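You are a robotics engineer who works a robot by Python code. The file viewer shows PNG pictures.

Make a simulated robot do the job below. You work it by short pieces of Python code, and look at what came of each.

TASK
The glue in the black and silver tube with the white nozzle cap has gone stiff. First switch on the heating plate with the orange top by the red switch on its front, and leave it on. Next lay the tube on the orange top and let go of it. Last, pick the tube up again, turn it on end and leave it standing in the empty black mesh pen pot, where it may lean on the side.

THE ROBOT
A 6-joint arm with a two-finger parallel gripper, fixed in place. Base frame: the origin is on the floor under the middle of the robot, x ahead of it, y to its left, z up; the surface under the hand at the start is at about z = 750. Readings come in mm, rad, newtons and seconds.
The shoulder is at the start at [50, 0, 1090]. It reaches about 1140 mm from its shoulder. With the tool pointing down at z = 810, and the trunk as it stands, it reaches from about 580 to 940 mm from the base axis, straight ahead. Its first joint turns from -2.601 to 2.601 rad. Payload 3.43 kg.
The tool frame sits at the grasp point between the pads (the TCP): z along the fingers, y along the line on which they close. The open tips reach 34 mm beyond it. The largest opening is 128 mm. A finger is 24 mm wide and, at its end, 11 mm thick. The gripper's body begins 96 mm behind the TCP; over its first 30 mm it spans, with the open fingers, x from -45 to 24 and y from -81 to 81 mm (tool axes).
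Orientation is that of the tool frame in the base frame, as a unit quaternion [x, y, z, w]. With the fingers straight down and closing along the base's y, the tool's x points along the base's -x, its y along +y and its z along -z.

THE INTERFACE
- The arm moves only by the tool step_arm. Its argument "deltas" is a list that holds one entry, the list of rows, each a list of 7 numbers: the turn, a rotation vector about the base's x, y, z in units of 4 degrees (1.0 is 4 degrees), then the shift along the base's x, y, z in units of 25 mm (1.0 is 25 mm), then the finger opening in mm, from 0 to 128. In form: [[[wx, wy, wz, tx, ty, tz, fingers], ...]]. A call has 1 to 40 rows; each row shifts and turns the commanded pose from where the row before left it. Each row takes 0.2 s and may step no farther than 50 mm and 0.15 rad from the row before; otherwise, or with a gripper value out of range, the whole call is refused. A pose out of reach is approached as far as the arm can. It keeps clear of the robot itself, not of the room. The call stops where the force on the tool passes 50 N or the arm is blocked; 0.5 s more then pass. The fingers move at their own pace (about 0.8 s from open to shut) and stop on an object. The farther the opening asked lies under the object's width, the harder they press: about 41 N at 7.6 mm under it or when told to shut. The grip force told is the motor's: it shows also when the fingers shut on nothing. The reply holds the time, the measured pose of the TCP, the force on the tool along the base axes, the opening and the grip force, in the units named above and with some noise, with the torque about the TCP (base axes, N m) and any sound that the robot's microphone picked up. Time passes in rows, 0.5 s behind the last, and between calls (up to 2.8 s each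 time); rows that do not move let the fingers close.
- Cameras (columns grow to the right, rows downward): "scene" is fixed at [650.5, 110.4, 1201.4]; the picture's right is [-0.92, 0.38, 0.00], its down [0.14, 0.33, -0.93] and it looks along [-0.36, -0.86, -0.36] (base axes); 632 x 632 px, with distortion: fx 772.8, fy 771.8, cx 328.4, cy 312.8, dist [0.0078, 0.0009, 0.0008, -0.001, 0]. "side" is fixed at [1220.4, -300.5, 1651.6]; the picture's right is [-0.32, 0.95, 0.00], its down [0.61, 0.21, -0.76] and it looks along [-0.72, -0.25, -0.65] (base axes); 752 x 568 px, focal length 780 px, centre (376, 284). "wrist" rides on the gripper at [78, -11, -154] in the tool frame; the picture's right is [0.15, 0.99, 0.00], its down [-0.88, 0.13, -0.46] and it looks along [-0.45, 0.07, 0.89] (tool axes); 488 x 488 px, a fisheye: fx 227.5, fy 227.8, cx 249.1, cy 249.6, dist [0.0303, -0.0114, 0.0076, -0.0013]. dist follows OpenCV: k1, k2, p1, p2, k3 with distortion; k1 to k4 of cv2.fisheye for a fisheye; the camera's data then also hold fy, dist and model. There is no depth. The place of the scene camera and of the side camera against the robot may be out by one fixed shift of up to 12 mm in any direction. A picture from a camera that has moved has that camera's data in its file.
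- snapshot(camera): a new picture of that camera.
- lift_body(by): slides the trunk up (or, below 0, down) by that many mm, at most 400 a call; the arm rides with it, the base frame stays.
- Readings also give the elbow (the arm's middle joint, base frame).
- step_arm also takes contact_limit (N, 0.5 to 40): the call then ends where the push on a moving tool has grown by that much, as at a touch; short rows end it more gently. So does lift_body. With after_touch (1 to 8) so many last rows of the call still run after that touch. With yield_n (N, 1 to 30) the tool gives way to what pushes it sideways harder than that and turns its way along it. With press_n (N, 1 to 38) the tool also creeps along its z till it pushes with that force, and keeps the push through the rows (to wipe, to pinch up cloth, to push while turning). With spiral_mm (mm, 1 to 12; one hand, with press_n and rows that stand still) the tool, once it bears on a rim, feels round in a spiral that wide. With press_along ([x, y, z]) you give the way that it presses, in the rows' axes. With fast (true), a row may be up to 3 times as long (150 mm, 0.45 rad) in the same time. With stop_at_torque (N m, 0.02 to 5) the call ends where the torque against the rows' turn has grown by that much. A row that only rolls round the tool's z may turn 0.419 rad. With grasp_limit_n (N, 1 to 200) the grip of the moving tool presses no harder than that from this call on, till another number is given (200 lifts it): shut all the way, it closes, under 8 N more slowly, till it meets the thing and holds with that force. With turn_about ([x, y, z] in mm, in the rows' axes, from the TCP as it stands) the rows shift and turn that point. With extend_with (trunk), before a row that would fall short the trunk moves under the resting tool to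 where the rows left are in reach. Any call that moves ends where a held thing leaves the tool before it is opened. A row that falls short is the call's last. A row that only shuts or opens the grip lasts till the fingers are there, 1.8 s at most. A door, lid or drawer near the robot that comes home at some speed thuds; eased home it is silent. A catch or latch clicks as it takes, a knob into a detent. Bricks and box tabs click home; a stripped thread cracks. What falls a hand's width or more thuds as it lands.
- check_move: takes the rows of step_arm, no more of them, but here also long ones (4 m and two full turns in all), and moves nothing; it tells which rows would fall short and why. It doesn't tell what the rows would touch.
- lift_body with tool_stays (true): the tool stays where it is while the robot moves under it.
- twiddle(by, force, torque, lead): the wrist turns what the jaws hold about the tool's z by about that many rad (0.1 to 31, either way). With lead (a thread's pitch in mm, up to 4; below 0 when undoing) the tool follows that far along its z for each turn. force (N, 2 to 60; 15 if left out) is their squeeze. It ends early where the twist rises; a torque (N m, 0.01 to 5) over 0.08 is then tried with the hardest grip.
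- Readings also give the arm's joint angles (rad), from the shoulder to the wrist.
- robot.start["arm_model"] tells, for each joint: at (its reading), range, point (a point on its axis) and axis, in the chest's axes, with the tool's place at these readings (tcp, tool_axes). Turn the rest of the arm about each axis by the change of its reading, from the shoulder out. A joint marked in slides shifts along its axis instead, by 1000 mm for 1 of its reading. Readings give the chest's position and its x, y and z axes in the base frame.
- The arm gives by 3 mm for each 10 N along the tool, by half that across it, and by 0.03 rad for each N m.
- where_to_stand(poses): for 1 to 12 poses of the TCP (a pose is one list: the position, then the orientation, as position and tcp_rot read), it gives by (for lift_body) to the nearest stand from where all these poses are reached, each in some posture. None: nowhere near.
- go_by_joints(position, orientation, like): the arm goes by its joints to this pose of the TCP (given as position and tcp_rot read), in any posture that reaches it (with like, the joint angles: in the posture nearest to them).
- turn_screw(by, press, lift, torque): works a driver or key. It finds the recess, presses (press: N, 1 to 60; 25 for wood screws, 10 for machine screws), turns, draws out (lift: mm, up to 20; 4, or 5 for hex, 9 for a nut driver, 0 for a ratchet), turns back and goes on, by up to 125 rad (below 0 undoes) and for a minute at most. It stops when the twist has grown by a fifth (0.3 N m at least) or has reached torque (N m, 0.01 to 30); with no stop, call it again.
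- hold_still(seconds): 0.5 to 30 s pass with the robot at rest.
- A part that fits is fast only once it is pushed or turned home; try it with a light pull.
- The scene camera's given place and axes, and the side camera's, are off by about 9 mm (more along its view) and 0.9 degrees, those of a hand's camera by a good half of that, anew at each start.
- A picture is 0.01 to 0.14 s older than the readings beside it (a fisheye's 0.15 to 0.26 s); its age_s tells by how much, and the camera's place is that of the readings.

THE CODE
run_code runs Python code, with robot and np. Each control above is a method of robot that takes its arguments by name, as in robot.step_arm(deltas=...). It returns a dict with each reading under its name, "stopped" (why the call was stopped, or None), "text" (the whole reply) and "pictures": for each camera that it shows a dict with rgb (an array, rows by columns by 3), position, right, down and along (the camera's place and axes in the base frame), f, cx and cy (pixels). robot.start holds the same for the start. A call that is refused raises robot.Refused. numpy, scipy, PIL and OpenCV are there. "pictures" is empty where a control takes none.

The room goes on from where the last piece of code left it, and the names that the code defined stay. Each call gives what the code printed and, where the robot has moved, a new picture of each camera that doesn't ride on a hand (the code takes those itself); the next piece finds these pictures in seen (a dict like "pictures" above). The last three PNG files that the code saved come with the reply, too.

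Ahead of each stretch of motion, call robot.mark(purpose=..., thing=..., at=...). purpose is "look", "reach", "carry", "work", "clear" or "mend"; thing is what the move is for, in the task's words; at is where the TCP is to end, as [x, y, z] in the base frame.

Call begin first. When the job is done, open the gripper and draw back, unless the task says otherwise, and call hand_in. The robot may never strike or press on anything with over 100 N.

Request:
begin()

```text
The code runs in /workdir/runs/start0.
t: 0.0
position: [288.1, -562.4, 987.6]
tcp_rot: [-0.001, 1.0, 0.0, 0.0]
ft_force: [-0.2, -0.1, 0.6]
torque: [-0.02, 0.0, 0.03]
width: 127.8
gripper_force: 0.1
joint angles: [1.169, 1.803, 0.0, 0.108, 0.0, -1.803, -1.169]
elbow: [252.8, -475.1, 1213.0]
trunk travel left (down, up): [-565.0, 145.0]
chest position: [-0.8, -0.1, 1089.9]
chest axes: [[1.0, -0.0004, 0.0002], [0.0004, 1.0, 0.0], [-0.0002, 0.0, 1.0]]
at 0 s; pictures: scene, side
```

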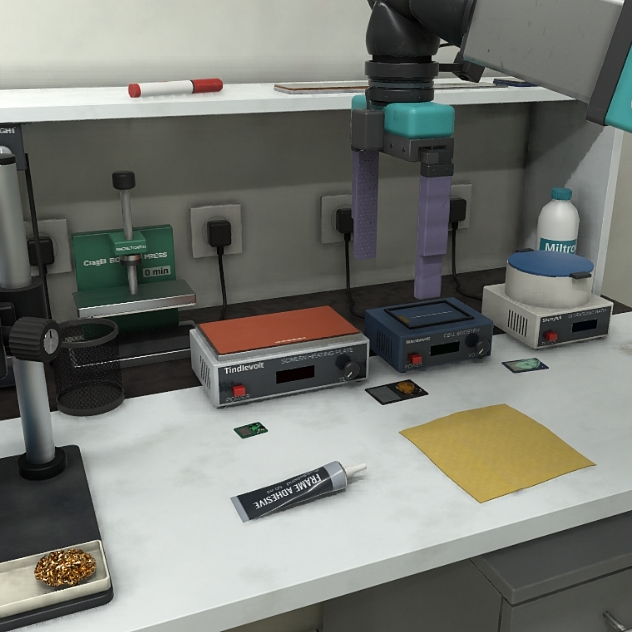

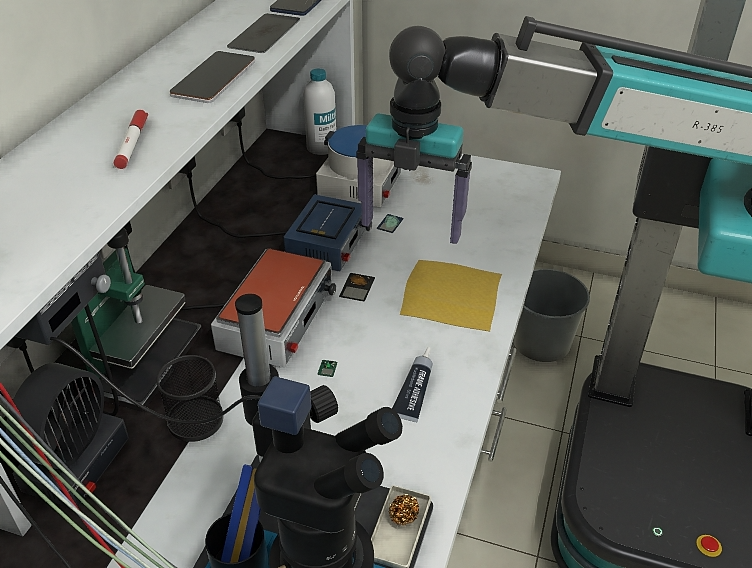

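```python
import numpy as np, cv2
from PIL import Image
s=robot.start
for k,v in s.items():
    if k!='pictures': print(k,':',v)
for n,p in s['pictures'].items():
    print(n,{k:v for k,v in p.items() if k!='rgb'},p['rgb'].shape)
w=robot.snapshot(camera='wrist')
print(w.keys())
pw=w['pictures']['wrist']
print({k:v for k,v in pw.items() if k!='rgb'})
Image.fromarray(pw['rgb']).resize((976,976),Image.LANCZOS).save('w0.png')
Image.fromarray(s['pictures']['scene']['rgb']).resize((1264,1264),Image.LANCZOS).save('sc0.png')
Image.fromarray(s['pictures']['side']['rgb']).resize((1504,1136),Image.LANCZOS).save('si0.png')
```

```text
stopped : None
text : t: 0.0
position: [288.1, -562.4, 987.6]
tcp_rot: [-0.001, 1.0, 0.0, 0.0]
ft_force: [-0.2, -0.1, 0.6]
torque: [-0.02, 0.0, 0.03]
width: 127.8
gripper_force: 0.1
joint angles: [1.169, 1.803, 0.0, 0.108, 0.0, -1.803, -1.169]
elbow: [252.8, -475.1, 1213.0]
trunk travel left (down, up): [-565.0, 145.0]
chest position: [-0.8, -0.1, 1089.9]
chest axes: [[1.0, -0.0004, 0.0002], [0.0004, 1.0, 0.0], [-0.0002, 0.0, 1.0]]
t : 0.0
position : [288.1, -562.4, 987.6]
tcp_rot : [-0.001, 1.0, 0.0, 0.0]
ft_force : [-0.2, -0.1, 0.6]
torque : [-0.02, 0.0, 0.03]
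width : 127.8
gripper_force : 0.1
joint angles : [1.169, 1.803, 0.0, 0.108, 0.0, -1.803, -1.169]
elbow : [252.8, -475.1, 1213.0]
trunk travel left (down, up) : [-565.0, 145.0]
chest position : [-0.8, -0.1, 1089.9]
chest axes : [[1.0, -0.0004, 0.0002], [0.0004, 1.0, 0.0], [-0.0002, 0.0, 1.0]]
arm_model : {'at': [1.16972, 1.80223, 0.0, 0.10734, 0.0, -1.8024, -1.16937], 'range': [[-2.56563, 2.56563], [0.66323, 2.40855], [0.0, 0.0], [0.0, 0.38397], [-2.86234, 2.86234], [-2.00713, 2.00713], [-3.00197, 3.00197]], 'point': [[50.2, 0.0, -129.9], [50.2, 0.0, 0.1], [202.2, -358.4, 91.9], [250.6, -472.6, 121.1], [250.6, -472.6, 121.1], [288.6, -562.2, 144.1], [288.6, -562.2, 79.1]], 'axis': [[-0.0002, 0.0, -1.0], [-0.9206, -0.3905, 0.0002], [0.0, 0.0, 0.0], [0.3801, -0.8961, 0.2294], [0.3801, -0.8961, 0.2294], [-0.9206, -0.3904, 0.0002], [-0.0002, 0.0, -1.0]], 'slides': [False, False, False, True, False, False, False], 'tcp': [288.6, -562.2, -101.9], 'tool_axes': [[-1.0, 0.0004, 0.0002], [0.0004, 1.0, 0.0], [-0.0002, 0.0, -1.0]]}
scene {'position': array([ 650.5,  110.4, 1201.4]), 'right': array([-0.9233,  0.384 ,  0.    ]), 'down': array([ 0.1367,  0.3287, -0.9345]), 'along': array([-0.3588, -0.8629, -0.356 ]), 'f': 772.8, 'cx': 328.4, 'cy': 312.8, 'fy': 771.8, 'dist': array([ 0.0078,  0.0009,  0.0008, -0.001 ,  0.    ]), 'model': 'radial', 'age_s': 0.039} (632, 632, 3)
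wrist {'position': array([ 210.4, -574. , 1141.4]), 'right': array([-1.467e-01,  9.892e-01, -3.000e-04]), 'down': array([0.8801, 0.1306, 0.4565]), 'along': array([ 0.4516,  0.0667, -0.8897]), 'f': 227.5, 'cx': 249.1, 'cy': 249.6, 'fy': 227.8, 'dist': array([ 0.0303, -0.0114,  0.0076, -0.0013]), 'model': 'fisheye', 'age_s': 0.249} (488, 488, 3)
side {'position': array([1220.4, -300.5, 1651.6]), 'right': array([-0.3222,  0.9467,  0.    ]), 'down': array([ 0.6128,  0.2085, -0.7622]), 'along': array([-0.7216, -0.2456, -0.6473]), 'f': 780.3, 'cx': 376.0, 'cy': 284.0, 'age_s': 0.038} (568, 752, 3)
dict_keys(['stopped', 'text', 'taken', 'pictures'])
{'position': array([ 210.4, -574. , 1141.4]), 'right': array([-1.467e-01,  9.892e-01, -3.000e-04]), 'down': array([0.8801, 0.1306, 0.4565]), 'along': array([ 0.4516,  0.0667, -0.8897]), 'f': 227.5, 'cx': 249.1, 'cy': 249.6, 'fy': 227.8, 'dist': array([ 0.0303, -0.0114,  0.0076, -0.0013]), 'model': 'fisheye', 'age_s': 0.249}
at 0 s; pictures: w0.png, sc0.png, si0.png
```

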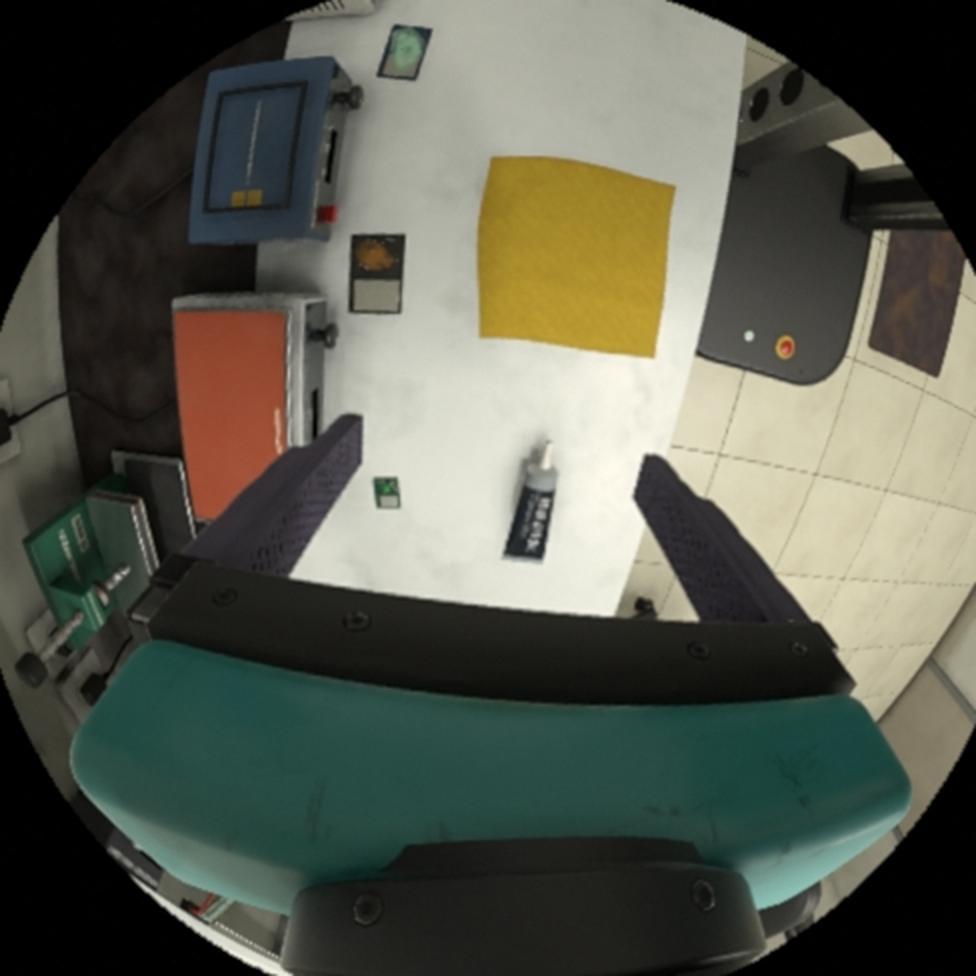

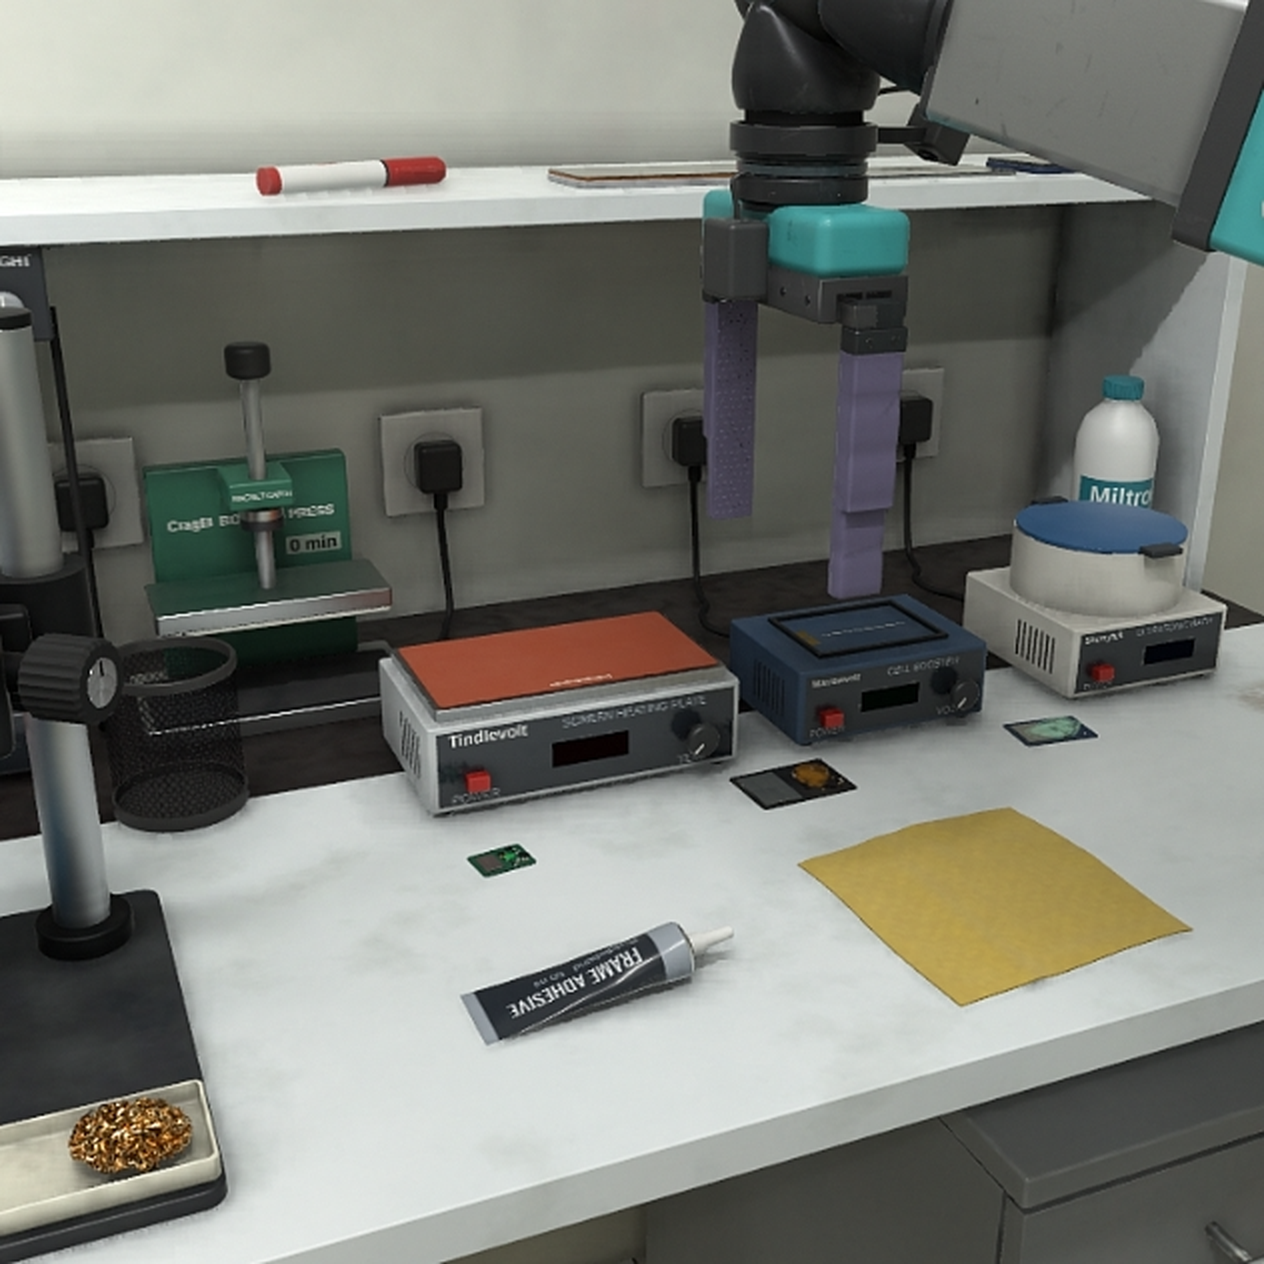

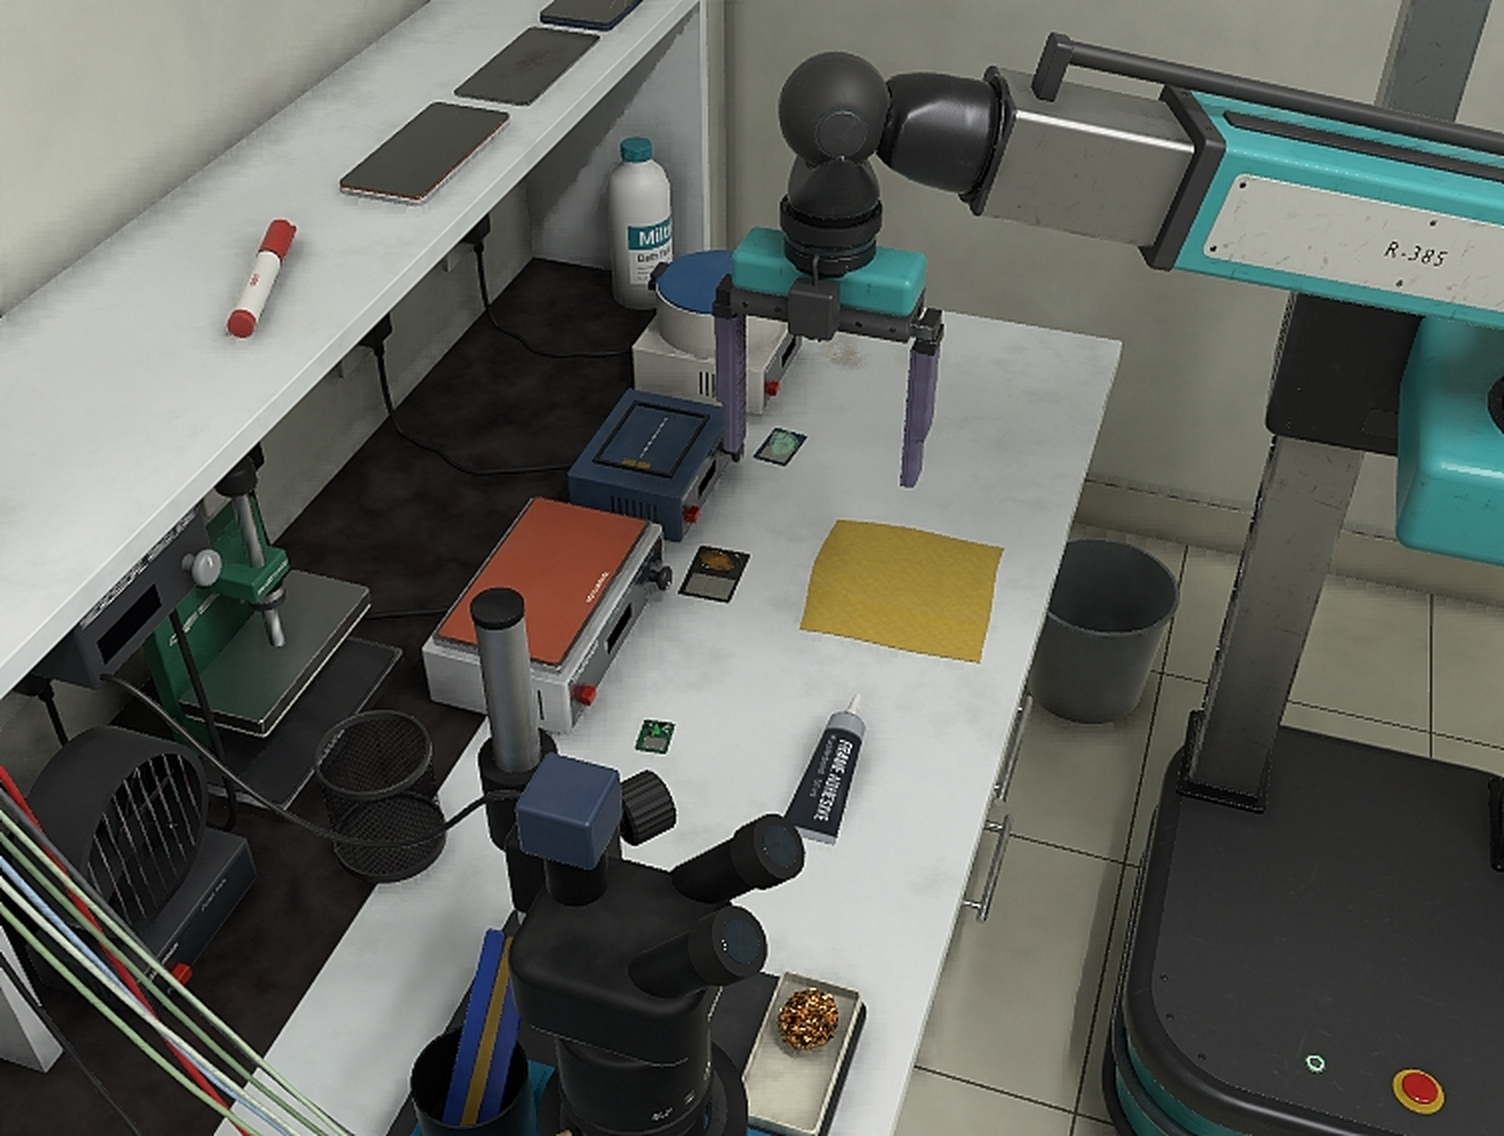

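```python
from scipy.spatial.transform import Rotation as Rot
from scipy.optimize import least_squares
from PIL import ImageDraw
def camR(c): 
    M=np.array([c['right'],c['down'],c['along']],float)
    U,_,Vt=np.linalg.svd(M); return U@Vt
def Kof(c): return np.array([[c['f'],0,c['cx']],[0,c.get('fy',c['f']),c['cy']],[0,0,1.]])
def proj(c,P):
    P=np.atleast_2d(np.array(P,float)); X=(P-c['position'])@camR(c).T
    m=c.get('model'); K=Kof(c)
    if m=='fisheye':
        r=np.hypot(X[:,0],X[:,1]); th=np.arctan2(r,X[:,2]); k=c['dist']
        td=th*(1+k[0]*th**2+k[1]*th**4+k[2]*th**6+k[3]*th**8)
        return np.c_[K[0,0]*td*X[:,0]/r+K[0,2],K[1,1]*td*X[:,1]/r+K[1,2]]
    d=np.array(c.get('dist',np.zeros(5)),float)
    return cv2.projectPoints(X,np.zeros(3),np.zeros(3),K,d)[0].reshape(-1,2)
def ray(c,uv):
    K=Kof(c); uv=np.array(uv,float)
    if c.get('model')=='fisheye':
        x=(uv[0]-K[0,2])/K[0,0]; y=(uv[1]-K[1,2])/K[1,1]; td=np.hypot(x,y); k=c['dist']; th=td
        for _ in range(30): th=td/(1+k[0]*th**2+k[1]*th**4+k[2]*th**6+k[3]*th**8)
        d=np.array([np.sin(th)*x/td,np.sin(th)*y/td,np.cos(th)])
    else:
        q=cv2.undistortPoints(uv.reshape(1,1,2),K,np.array(c.get('dist',np.zeros(5)),float)).ravel()
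        d=np.array([q[0],q[1],1.]); d/=np.linalg.norm(d)
    return np.array(c['position'],float),camR(c).T@d
def onz(c,uv,z):
    o,d=ray(c,uv); return o+d*(z-o[2])/d[2]
def tri(*obs):
    A=np.zeros((3,3));b=np.zeros(3);rs=[]
    for c,uv in obs:
        o,d=ray(c,uv);M=np.eye(3)-np.outer(d,d);A+=M;b+=M@o;rs.append((o,M))
    P=np.linalg.solve(A,b); return P,[round(float(np.linalg.norm(M@(P-o))),1) for o,M in rs]
def crop(c,box,sc,name,pts=None,grid=10,gain=1.0):
    rgb=c['rgb'] if isinstance(c,dict) else c
    if gain!=1.0: rgb=(255*(rgb/255.)**(1/gain)).astype(np.uint8)
    x0,y0,x1,y1=box
    im=Image.fromarray(rgb).crop(box).resize(((x1-x0)*sc,(y1-y0)*sc),Image.BICUBIC)
    d=ImageDraw.Draw(im)
    if grid:
        for x in range(-(-x0//grid)*grid,x1,grid):
            X=(x-x0+.5)*sc; d.line([X,0,X,8],fill=(255,255,0)); d.text((X+2,8),str(x),fill=(255,255,0))
            for y in range(-(-y0//grid)*grid,y1,grid):
                Y=(y-y0+.5)*sc; d.ellipse([X-1,Y-1,X+1,Y+1],fill=(0,255,255))
        for y in range(-(-y0//grid)*grid,y1,grid):
            Y=(y-y0+.5)*sc; d.line([0,Y,8,Y],fill=(255,255,0)); d.text((10,Y-5),str(y),fill=(255,255,0))
    if pts is not None:
        for u,v in pts:
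            X=(u-x0+.5)*sc;Y=(v-y0+.5)*sc; d.ellipse([X-2,Y-2,X+2,Y+2],fill=(255,0,255))
    im.save(name)
np.set_printoptions(precision=2,suppress=True)
def avg(cam,n=6):
    ps=[robot.snapshot(camera=cam)['pictures'][cam] for _ in range(n)]
    c=dict(ps[-1]); c['rgb']=np.mean([p['rgb'].astype(float) for p in ps],0).round().astype(np.uint8); return c
SC0=avg('scene');SI0=avg('side');W0=avg('wrist')
crop(SC0,(170,290,450,450),5,'a.png')
crop(SI0,(190,180,410,390),6,'b.png')
crop(W0,(70,0,350,300),4,'c.png')
```

```text
at 0 s; pictures: a.png, b.png, c.png
```

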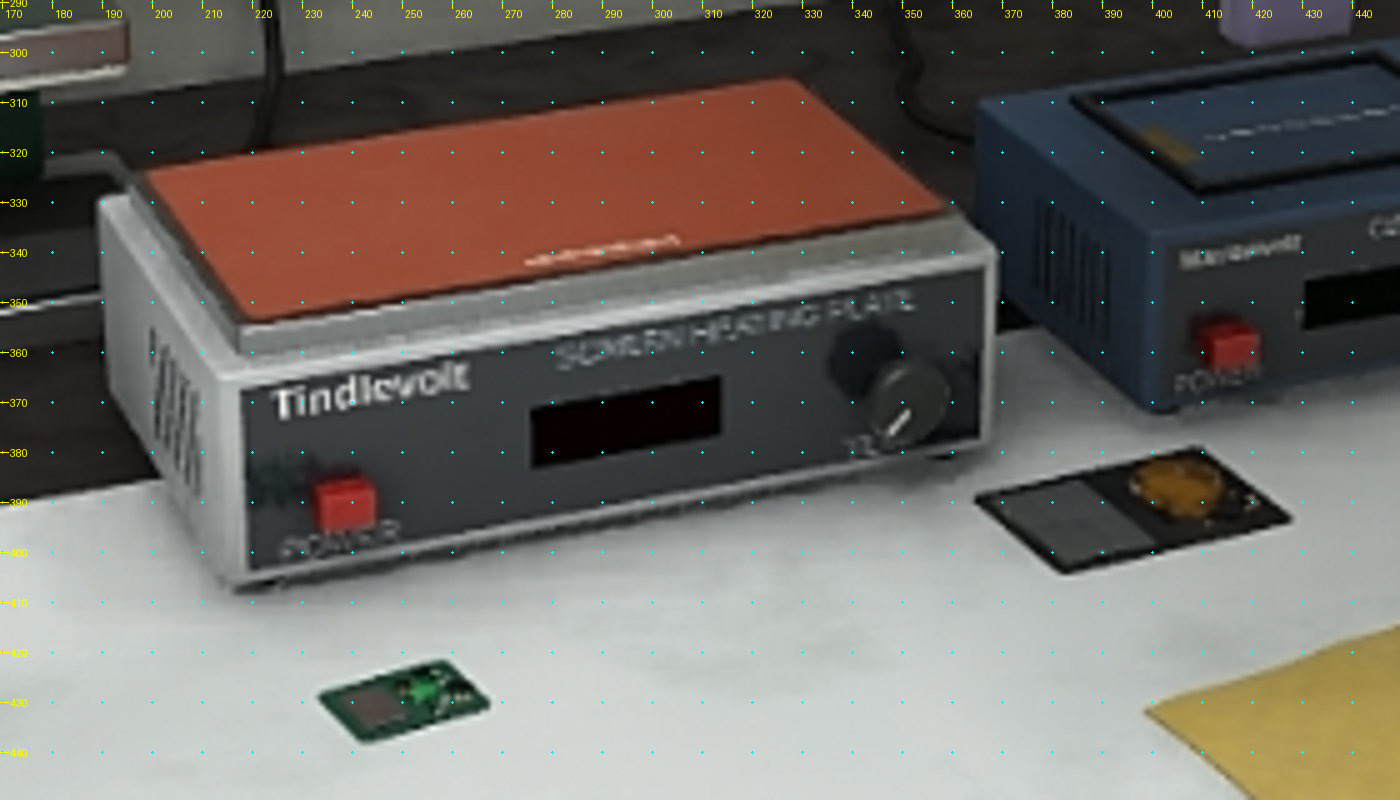

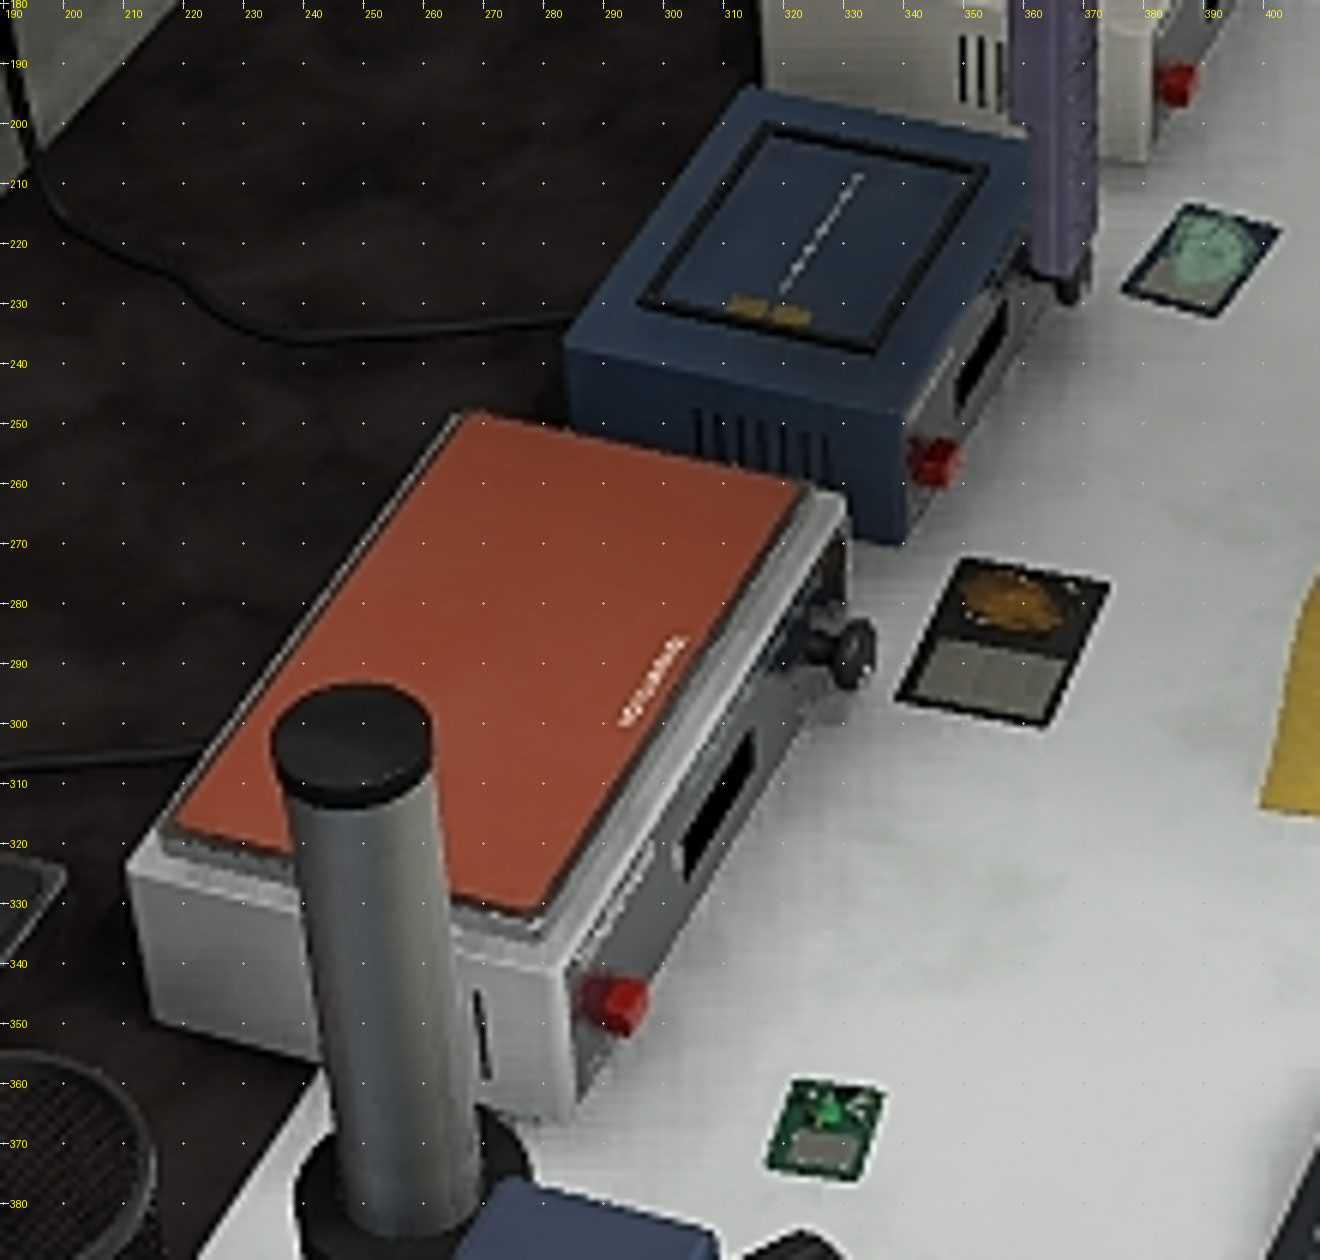

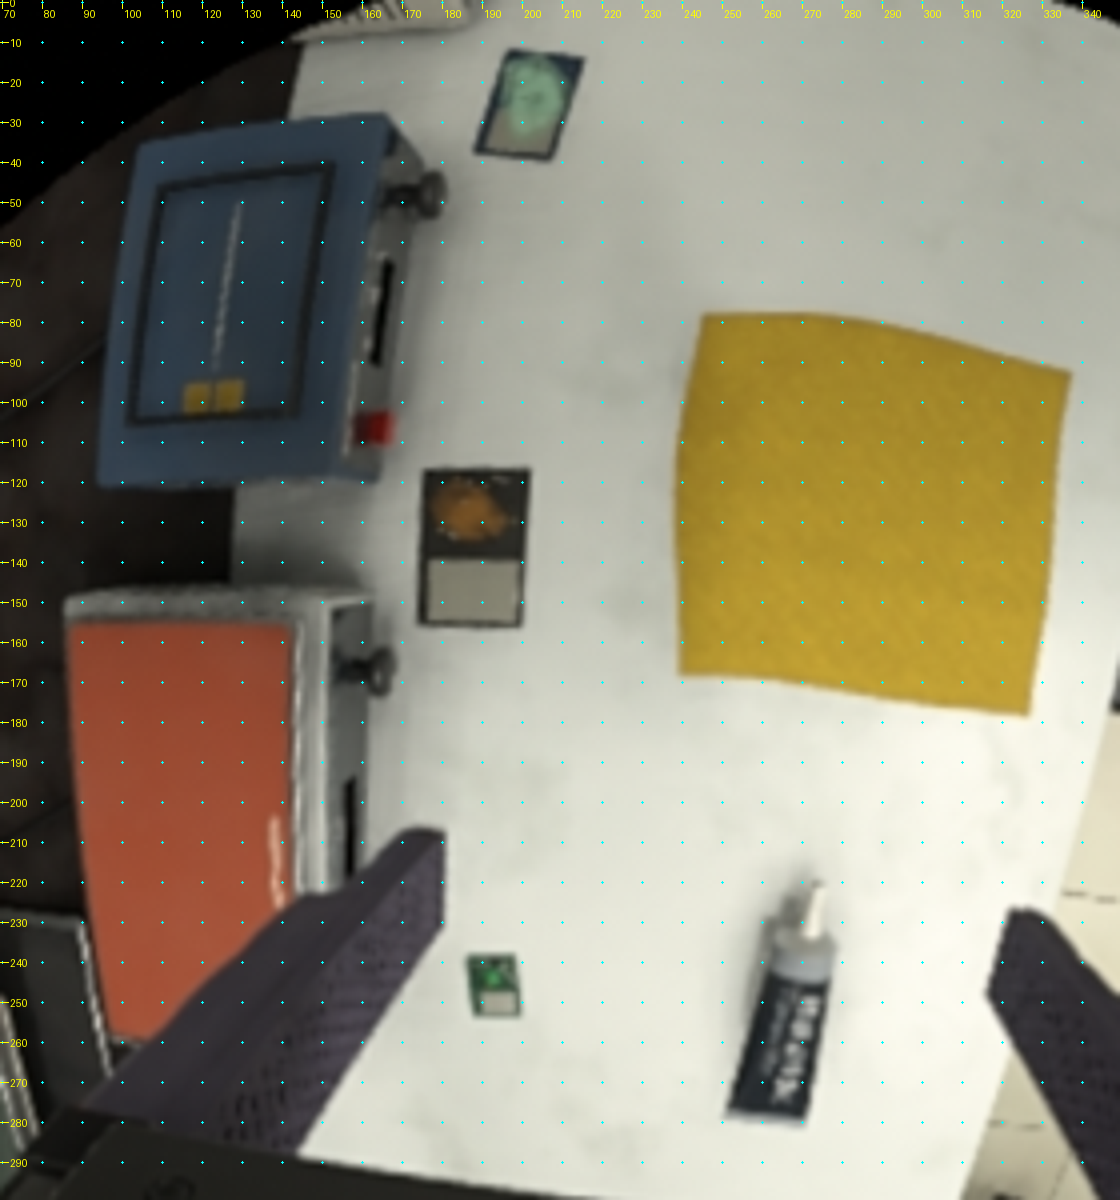

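```python
crop(SC0,(220,340,610,540),4,'a.png')
crop(SI0,(380,130,520,440),5,'b.png')
crop(SC0,(335,80,475,310),6,'c.png',gain=1.4)
```

```text
at 0 s; pictures: a.png, b.png, c.png
```

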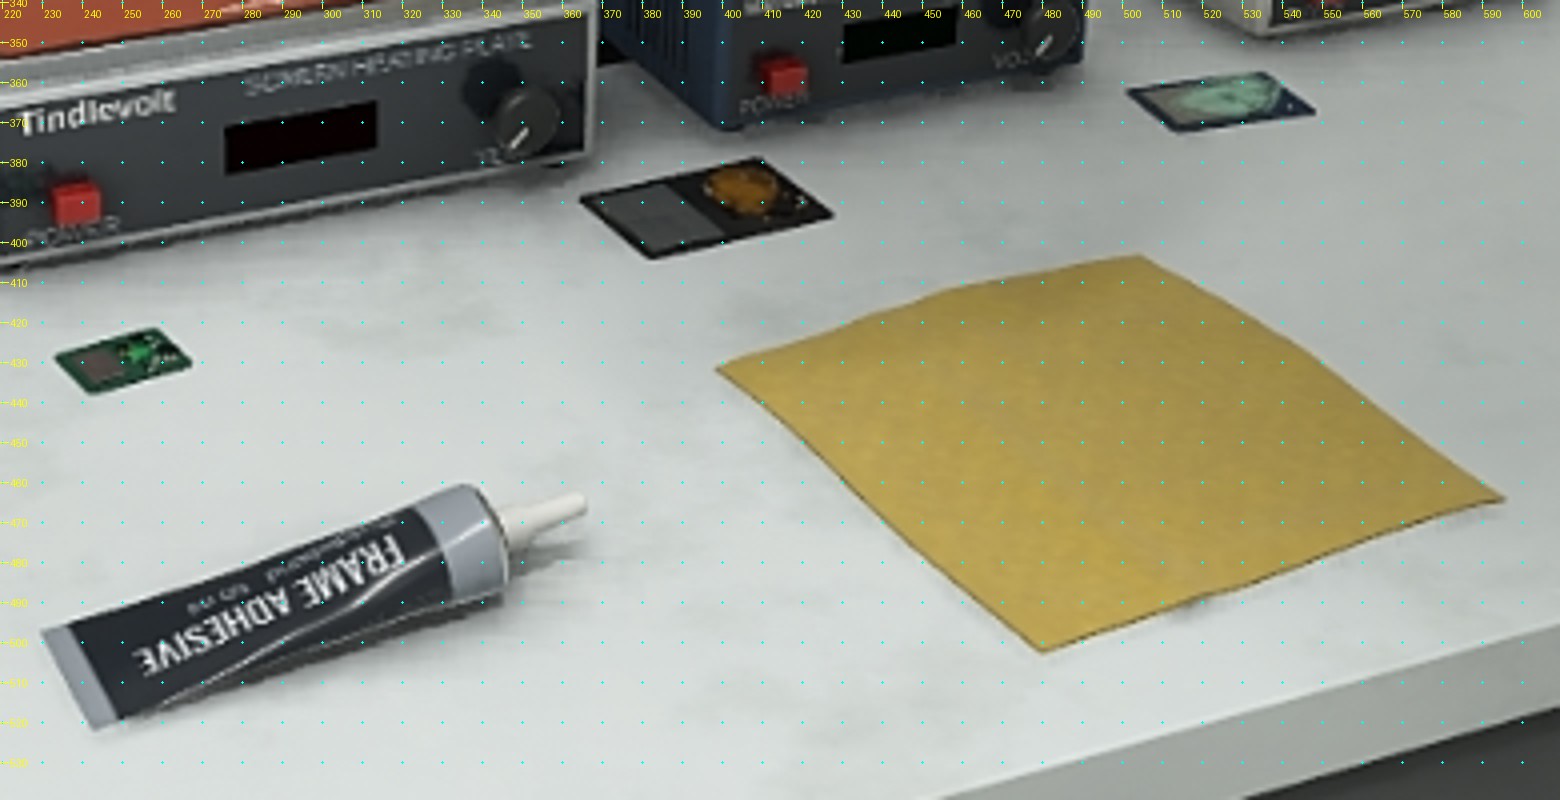

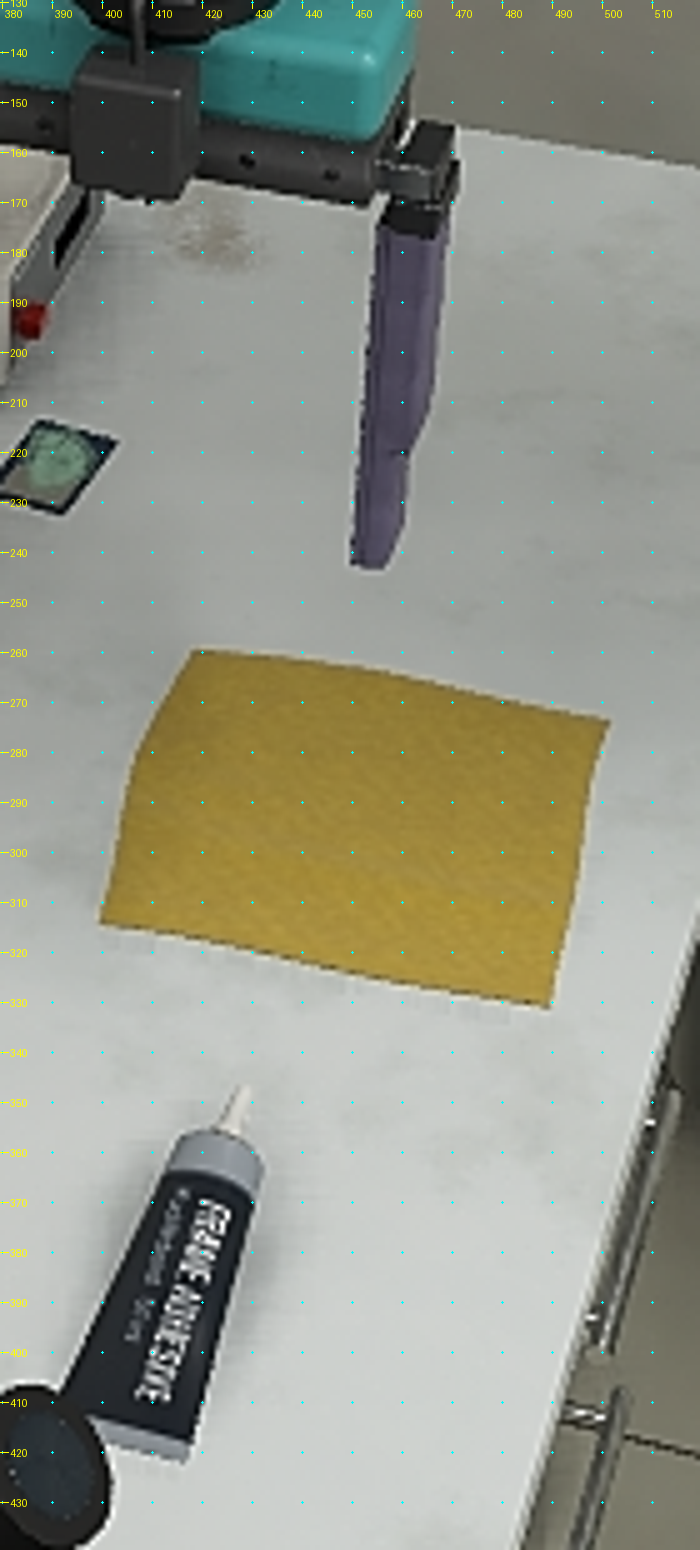

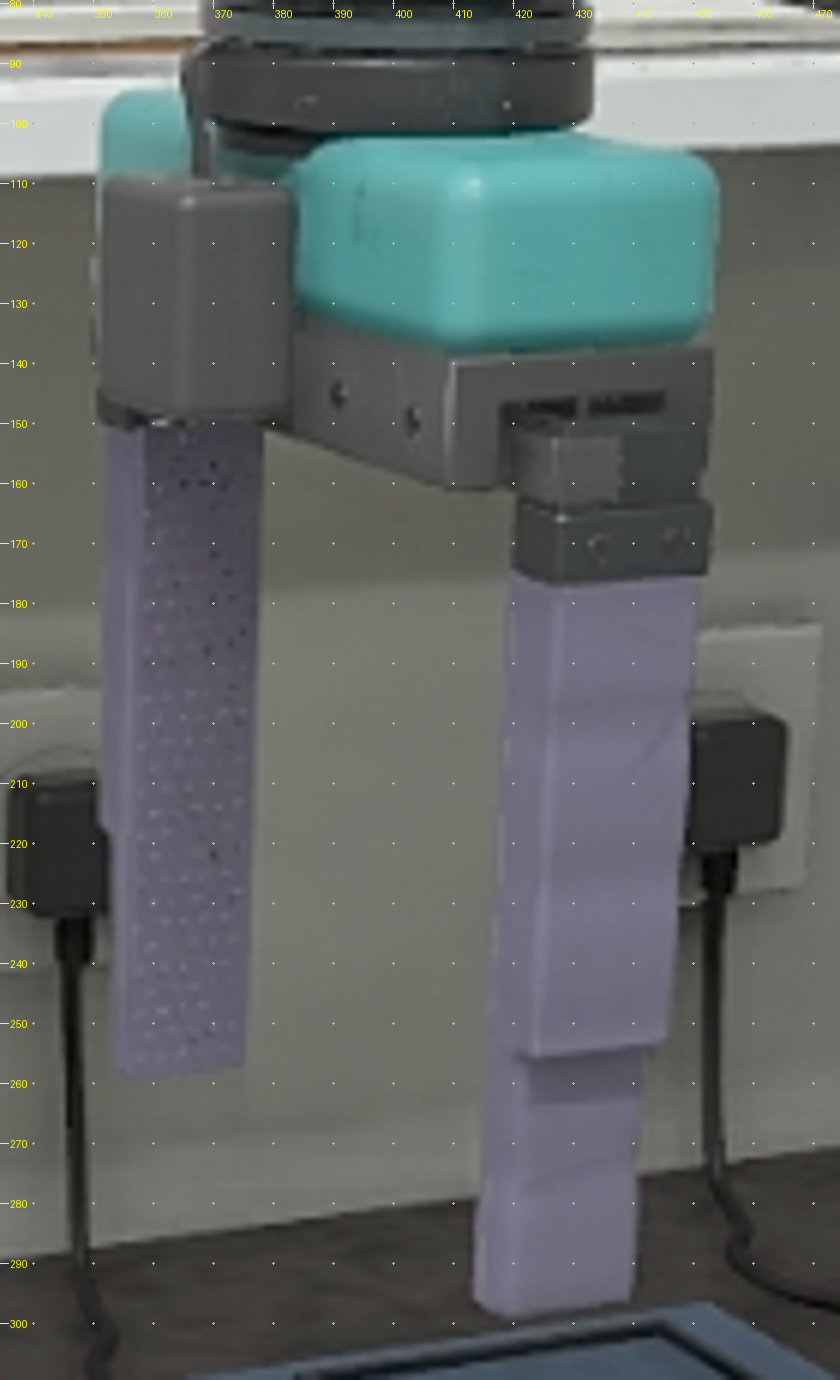

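```python
def Rq(q): return Rot.from_quat(q).as_matrix()
P0=np.array(s['position']);Q0=np.array(s['tcp_rot'])
W0['tcp']=P0;W0['R']=Rq(Q0)
views={'sc':SC0,'si':SI0,'w0':W0}
obs={
'c1':dict(sc=(398.3,431.8),si=(399.5,313.9),w0=(239.2,168.2)),
'c2':dict(sc=(504.5,403),si=(418.1,259.5),w0=(245.2,78)),
'c3':dict(sc=(596,464),si=(501.5,273.5),w0=(337.5,92.7)),
'c4':dict(sc=(480,502.5),si=(489.7,331.1),w0=(326.7,178.5)),
'b1':dict(sc=(364.3,389.1),si=(338.5,296.3),w0=(174,156.2)),
'b2':dict(sc=(409.5,378.7),si=(349.7,272.5),w0=(175.2,116.5)),
'b3':dict(sc=(428.3,393.3),si=(374.7,276.3),w0=(202.2,116.5)),
'b4':dict(sc=(382.1,404.3),si=(364,300.8),w0=(200.2,156.5)),
'g1':dict(sc=(232.9,428.7),si=(317.2,374.2),w0=(187.7,253.7)),
'g2':dict(sc=(258.7,421.3),si=(321.7,359.3),w0=(186.2,238.2)),
'g3':dict(sc=(267.9,430.7),si=(337.3,361.2),w0=(198.2,238)),
'g4':dict(sc=(242.3,438.3),si=(333,376.5),w0=(199.7,253.5)),
'k1':dict(sc=(501,362),si=(376.5,228),w0=(188,37.7)),
'k2':dict(sc=(536,357.2),si=(387.5,213.5),w0=(196.5,11.7)),
'k3':dict(sc=(548.7,367.5),si=(403.3,217.7),w0=(216,14)),
'k4':dict(sc=(513.5,372.7),si=(392,232.5),w0=(207.2,39.7)),
'o1':dict(sc=(198.1,323.9),si=(218,316.5),w0=(96.5,258.7)),
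'o2':dict(sc=(327.9,305.1),si=(268,248),w0=(86.5,154.7)),
'o3':dict(sc=(358.5,331.3),si=(323.5,260.2),w0=(142.5,155.5)),
'o4':dict(sc=(219.5,353.7),si=(278.5,331.3)),
}
known=[('sc',P0+[0,-64,-34],(366.2,258.3)),('sc',P0+[0,75,-34],(429.2,297.8)),
('si',P0+[12,69.5,-34],(453.2,242.9)),('si',P0+[12,-69.5,-34],(365,225.3)),
('w0',P0+[0,-64,-34],(180.7,219.5)),('w0',P0+[0,64,-34],(319.1,237.2))]
for v,P,uv in known: print(v,proj(views[v],P),uv)
def adj(c,x):
    c=dict(c); dr=x[3:6]; dp=x[:3]
    if c.get('model')=='fisheye': dr=c['R']@dr; dp=c['R']@dp
    D=Rot.from_rotvec(dr).as_matrix()
    for k in('right','down','along'): c[k]=D@c[k]
    c['position']=c['position']+dp; return c
def idx(v): return 0 if v.startswith('sc') else 1 if v.startswith('si') else 2
def bundle(verbose=True):
    names=list(obs); init=[tri(*[(views[v],uv) for v,uv in obs[n].items()])[0] for n in names]
    def res(x):
        cs={v:adj(c,x[6*idx(v):6*idx(v)+6]) for v,c in views.items()}; r=[]
        for i,n in enumerate(names):
            P=x[19+3*i:22+3*i]
            for v,uv in obs[n].items(): r+=list((proj(cs[v],P)[0]-uv)/0.5)
            if n[0] in 'bgk' and len(n)==2: r.append((P[2]-x[18])/0.7)
        for v,P,uv in known: r+=list((proj(cs[v],P)[0]-uv)/1.0)
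        r+=list(x[0:3]/9)+list(x[3:6]/.012)+list(x[6:9]/9)+list(x[9:12]/.012)+list(x[12:15]/3.5)+list(x[15:18]/.007)+[(x[18]-751.5)/5]
        return np.array(r)
    x0=np.r_[np.zeros(18),751,np.ravel(init)]
    o=least_squares(res,x0,x_scale='jac',loss='soft_l1')
    pts={n:o.x[19+3*i:22+3*i] for i,n in enumerate(names)}
    if verbose:
        print('cost',o.cost,len(o.fun),np.abs(o.fun).max()); 
        for i in range(3): print(o.x[6*i:6*i+3],np.degrees(o.x[6*i+3:6*i+6]))
        print('z',o.x[18])
    return o.x[:18].reshape(3,6),pts
X,pts=bundle()
for n,p in pts.items(): print(n,p)
sc=adj(SC0,X[0]);si=adj(SI0,X[1]);w0=adj(W0,X[2])
for v,P,uv in known: print(v,proj(dict(sc=sc,si=si,w0=w0)[v],P),uv)
crop(SC0,(0,100,200,500),4,'a.png',gain=1.8)
crop(SI0,(130,280,420,568),4,'b.png',gain=1.8)
```

```text
sc [[375.17 258.45]] (366.2, 258.3)
sc [[438.99 297.6 ]] (429.2, 297.8)
si [[452.73 235.67]] (453.2, 242.9)
si [[364.78 218.16]] (365, 225.3)
w0 [[179.16 222.78]] (180.7, 219.5)
w0 [[316.84 241.61]] (319.1, 237.2)
cost 10.347013223114642 161 1.3087367756436843
[-4.3   2.09 -0.53] [ 0.03  0.11 -0.34]
[-7.89 -3.98  0.93] [-0.12  0.22 -0.08]
[-4.58 -1.71 -2.41] [-0.13  0.36  0.11]
z 751.3239341034022
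c1 [ 261.45 -584.97  751.09]
c2 [ 106.29 -596.82  751.64]
c3 [  96.84 -441.17  750.79]
c4 [ 252.05 -429.54  750.21]
b1 [ 251.37 -700.09  751.37]
b2 [ 182.46 -704.43  751.38]
b3 [ 180.06 -657.6   751.44]
b4 [ 248.57 -653.59  751.28]
g1 [ 437.61 -665.65  751.45]
g2 [ 404.42 -670.66  751.42]
g3 [ 400.97 -645.81  751.28]
g4 [ 433.81 -640.67  751.22]
k1 [  37.63 -702.62  751.5 ]
k2 [ -17.45 -697.41  751.36]
k3 [ -13.04 -663.01  751.22]
k4 [  40.85 -669.1   750.91]
o1 [ 434.02 -831.3   822.91]
o2 [ 246.11 -832.2   821.97]
o3 [ 246.95 -727.49  821.57]
o4 [ 433.09 -727.99  821.38]
sc [[366.   258.14]] (366.2, 258.3)
sc [[429.04 297.18]] (429.2, 297.8)
si [[453.39 243.03]] (453.2, 242.9)
si [[364.96 225.44]] (365, 225.3)
w0 [[181.29 218.87]] (180.7, 219.5)
w0 [[318.62 237.49]] (319.1, 237.2)
at 0 s; pictures: a.png, b.png
```

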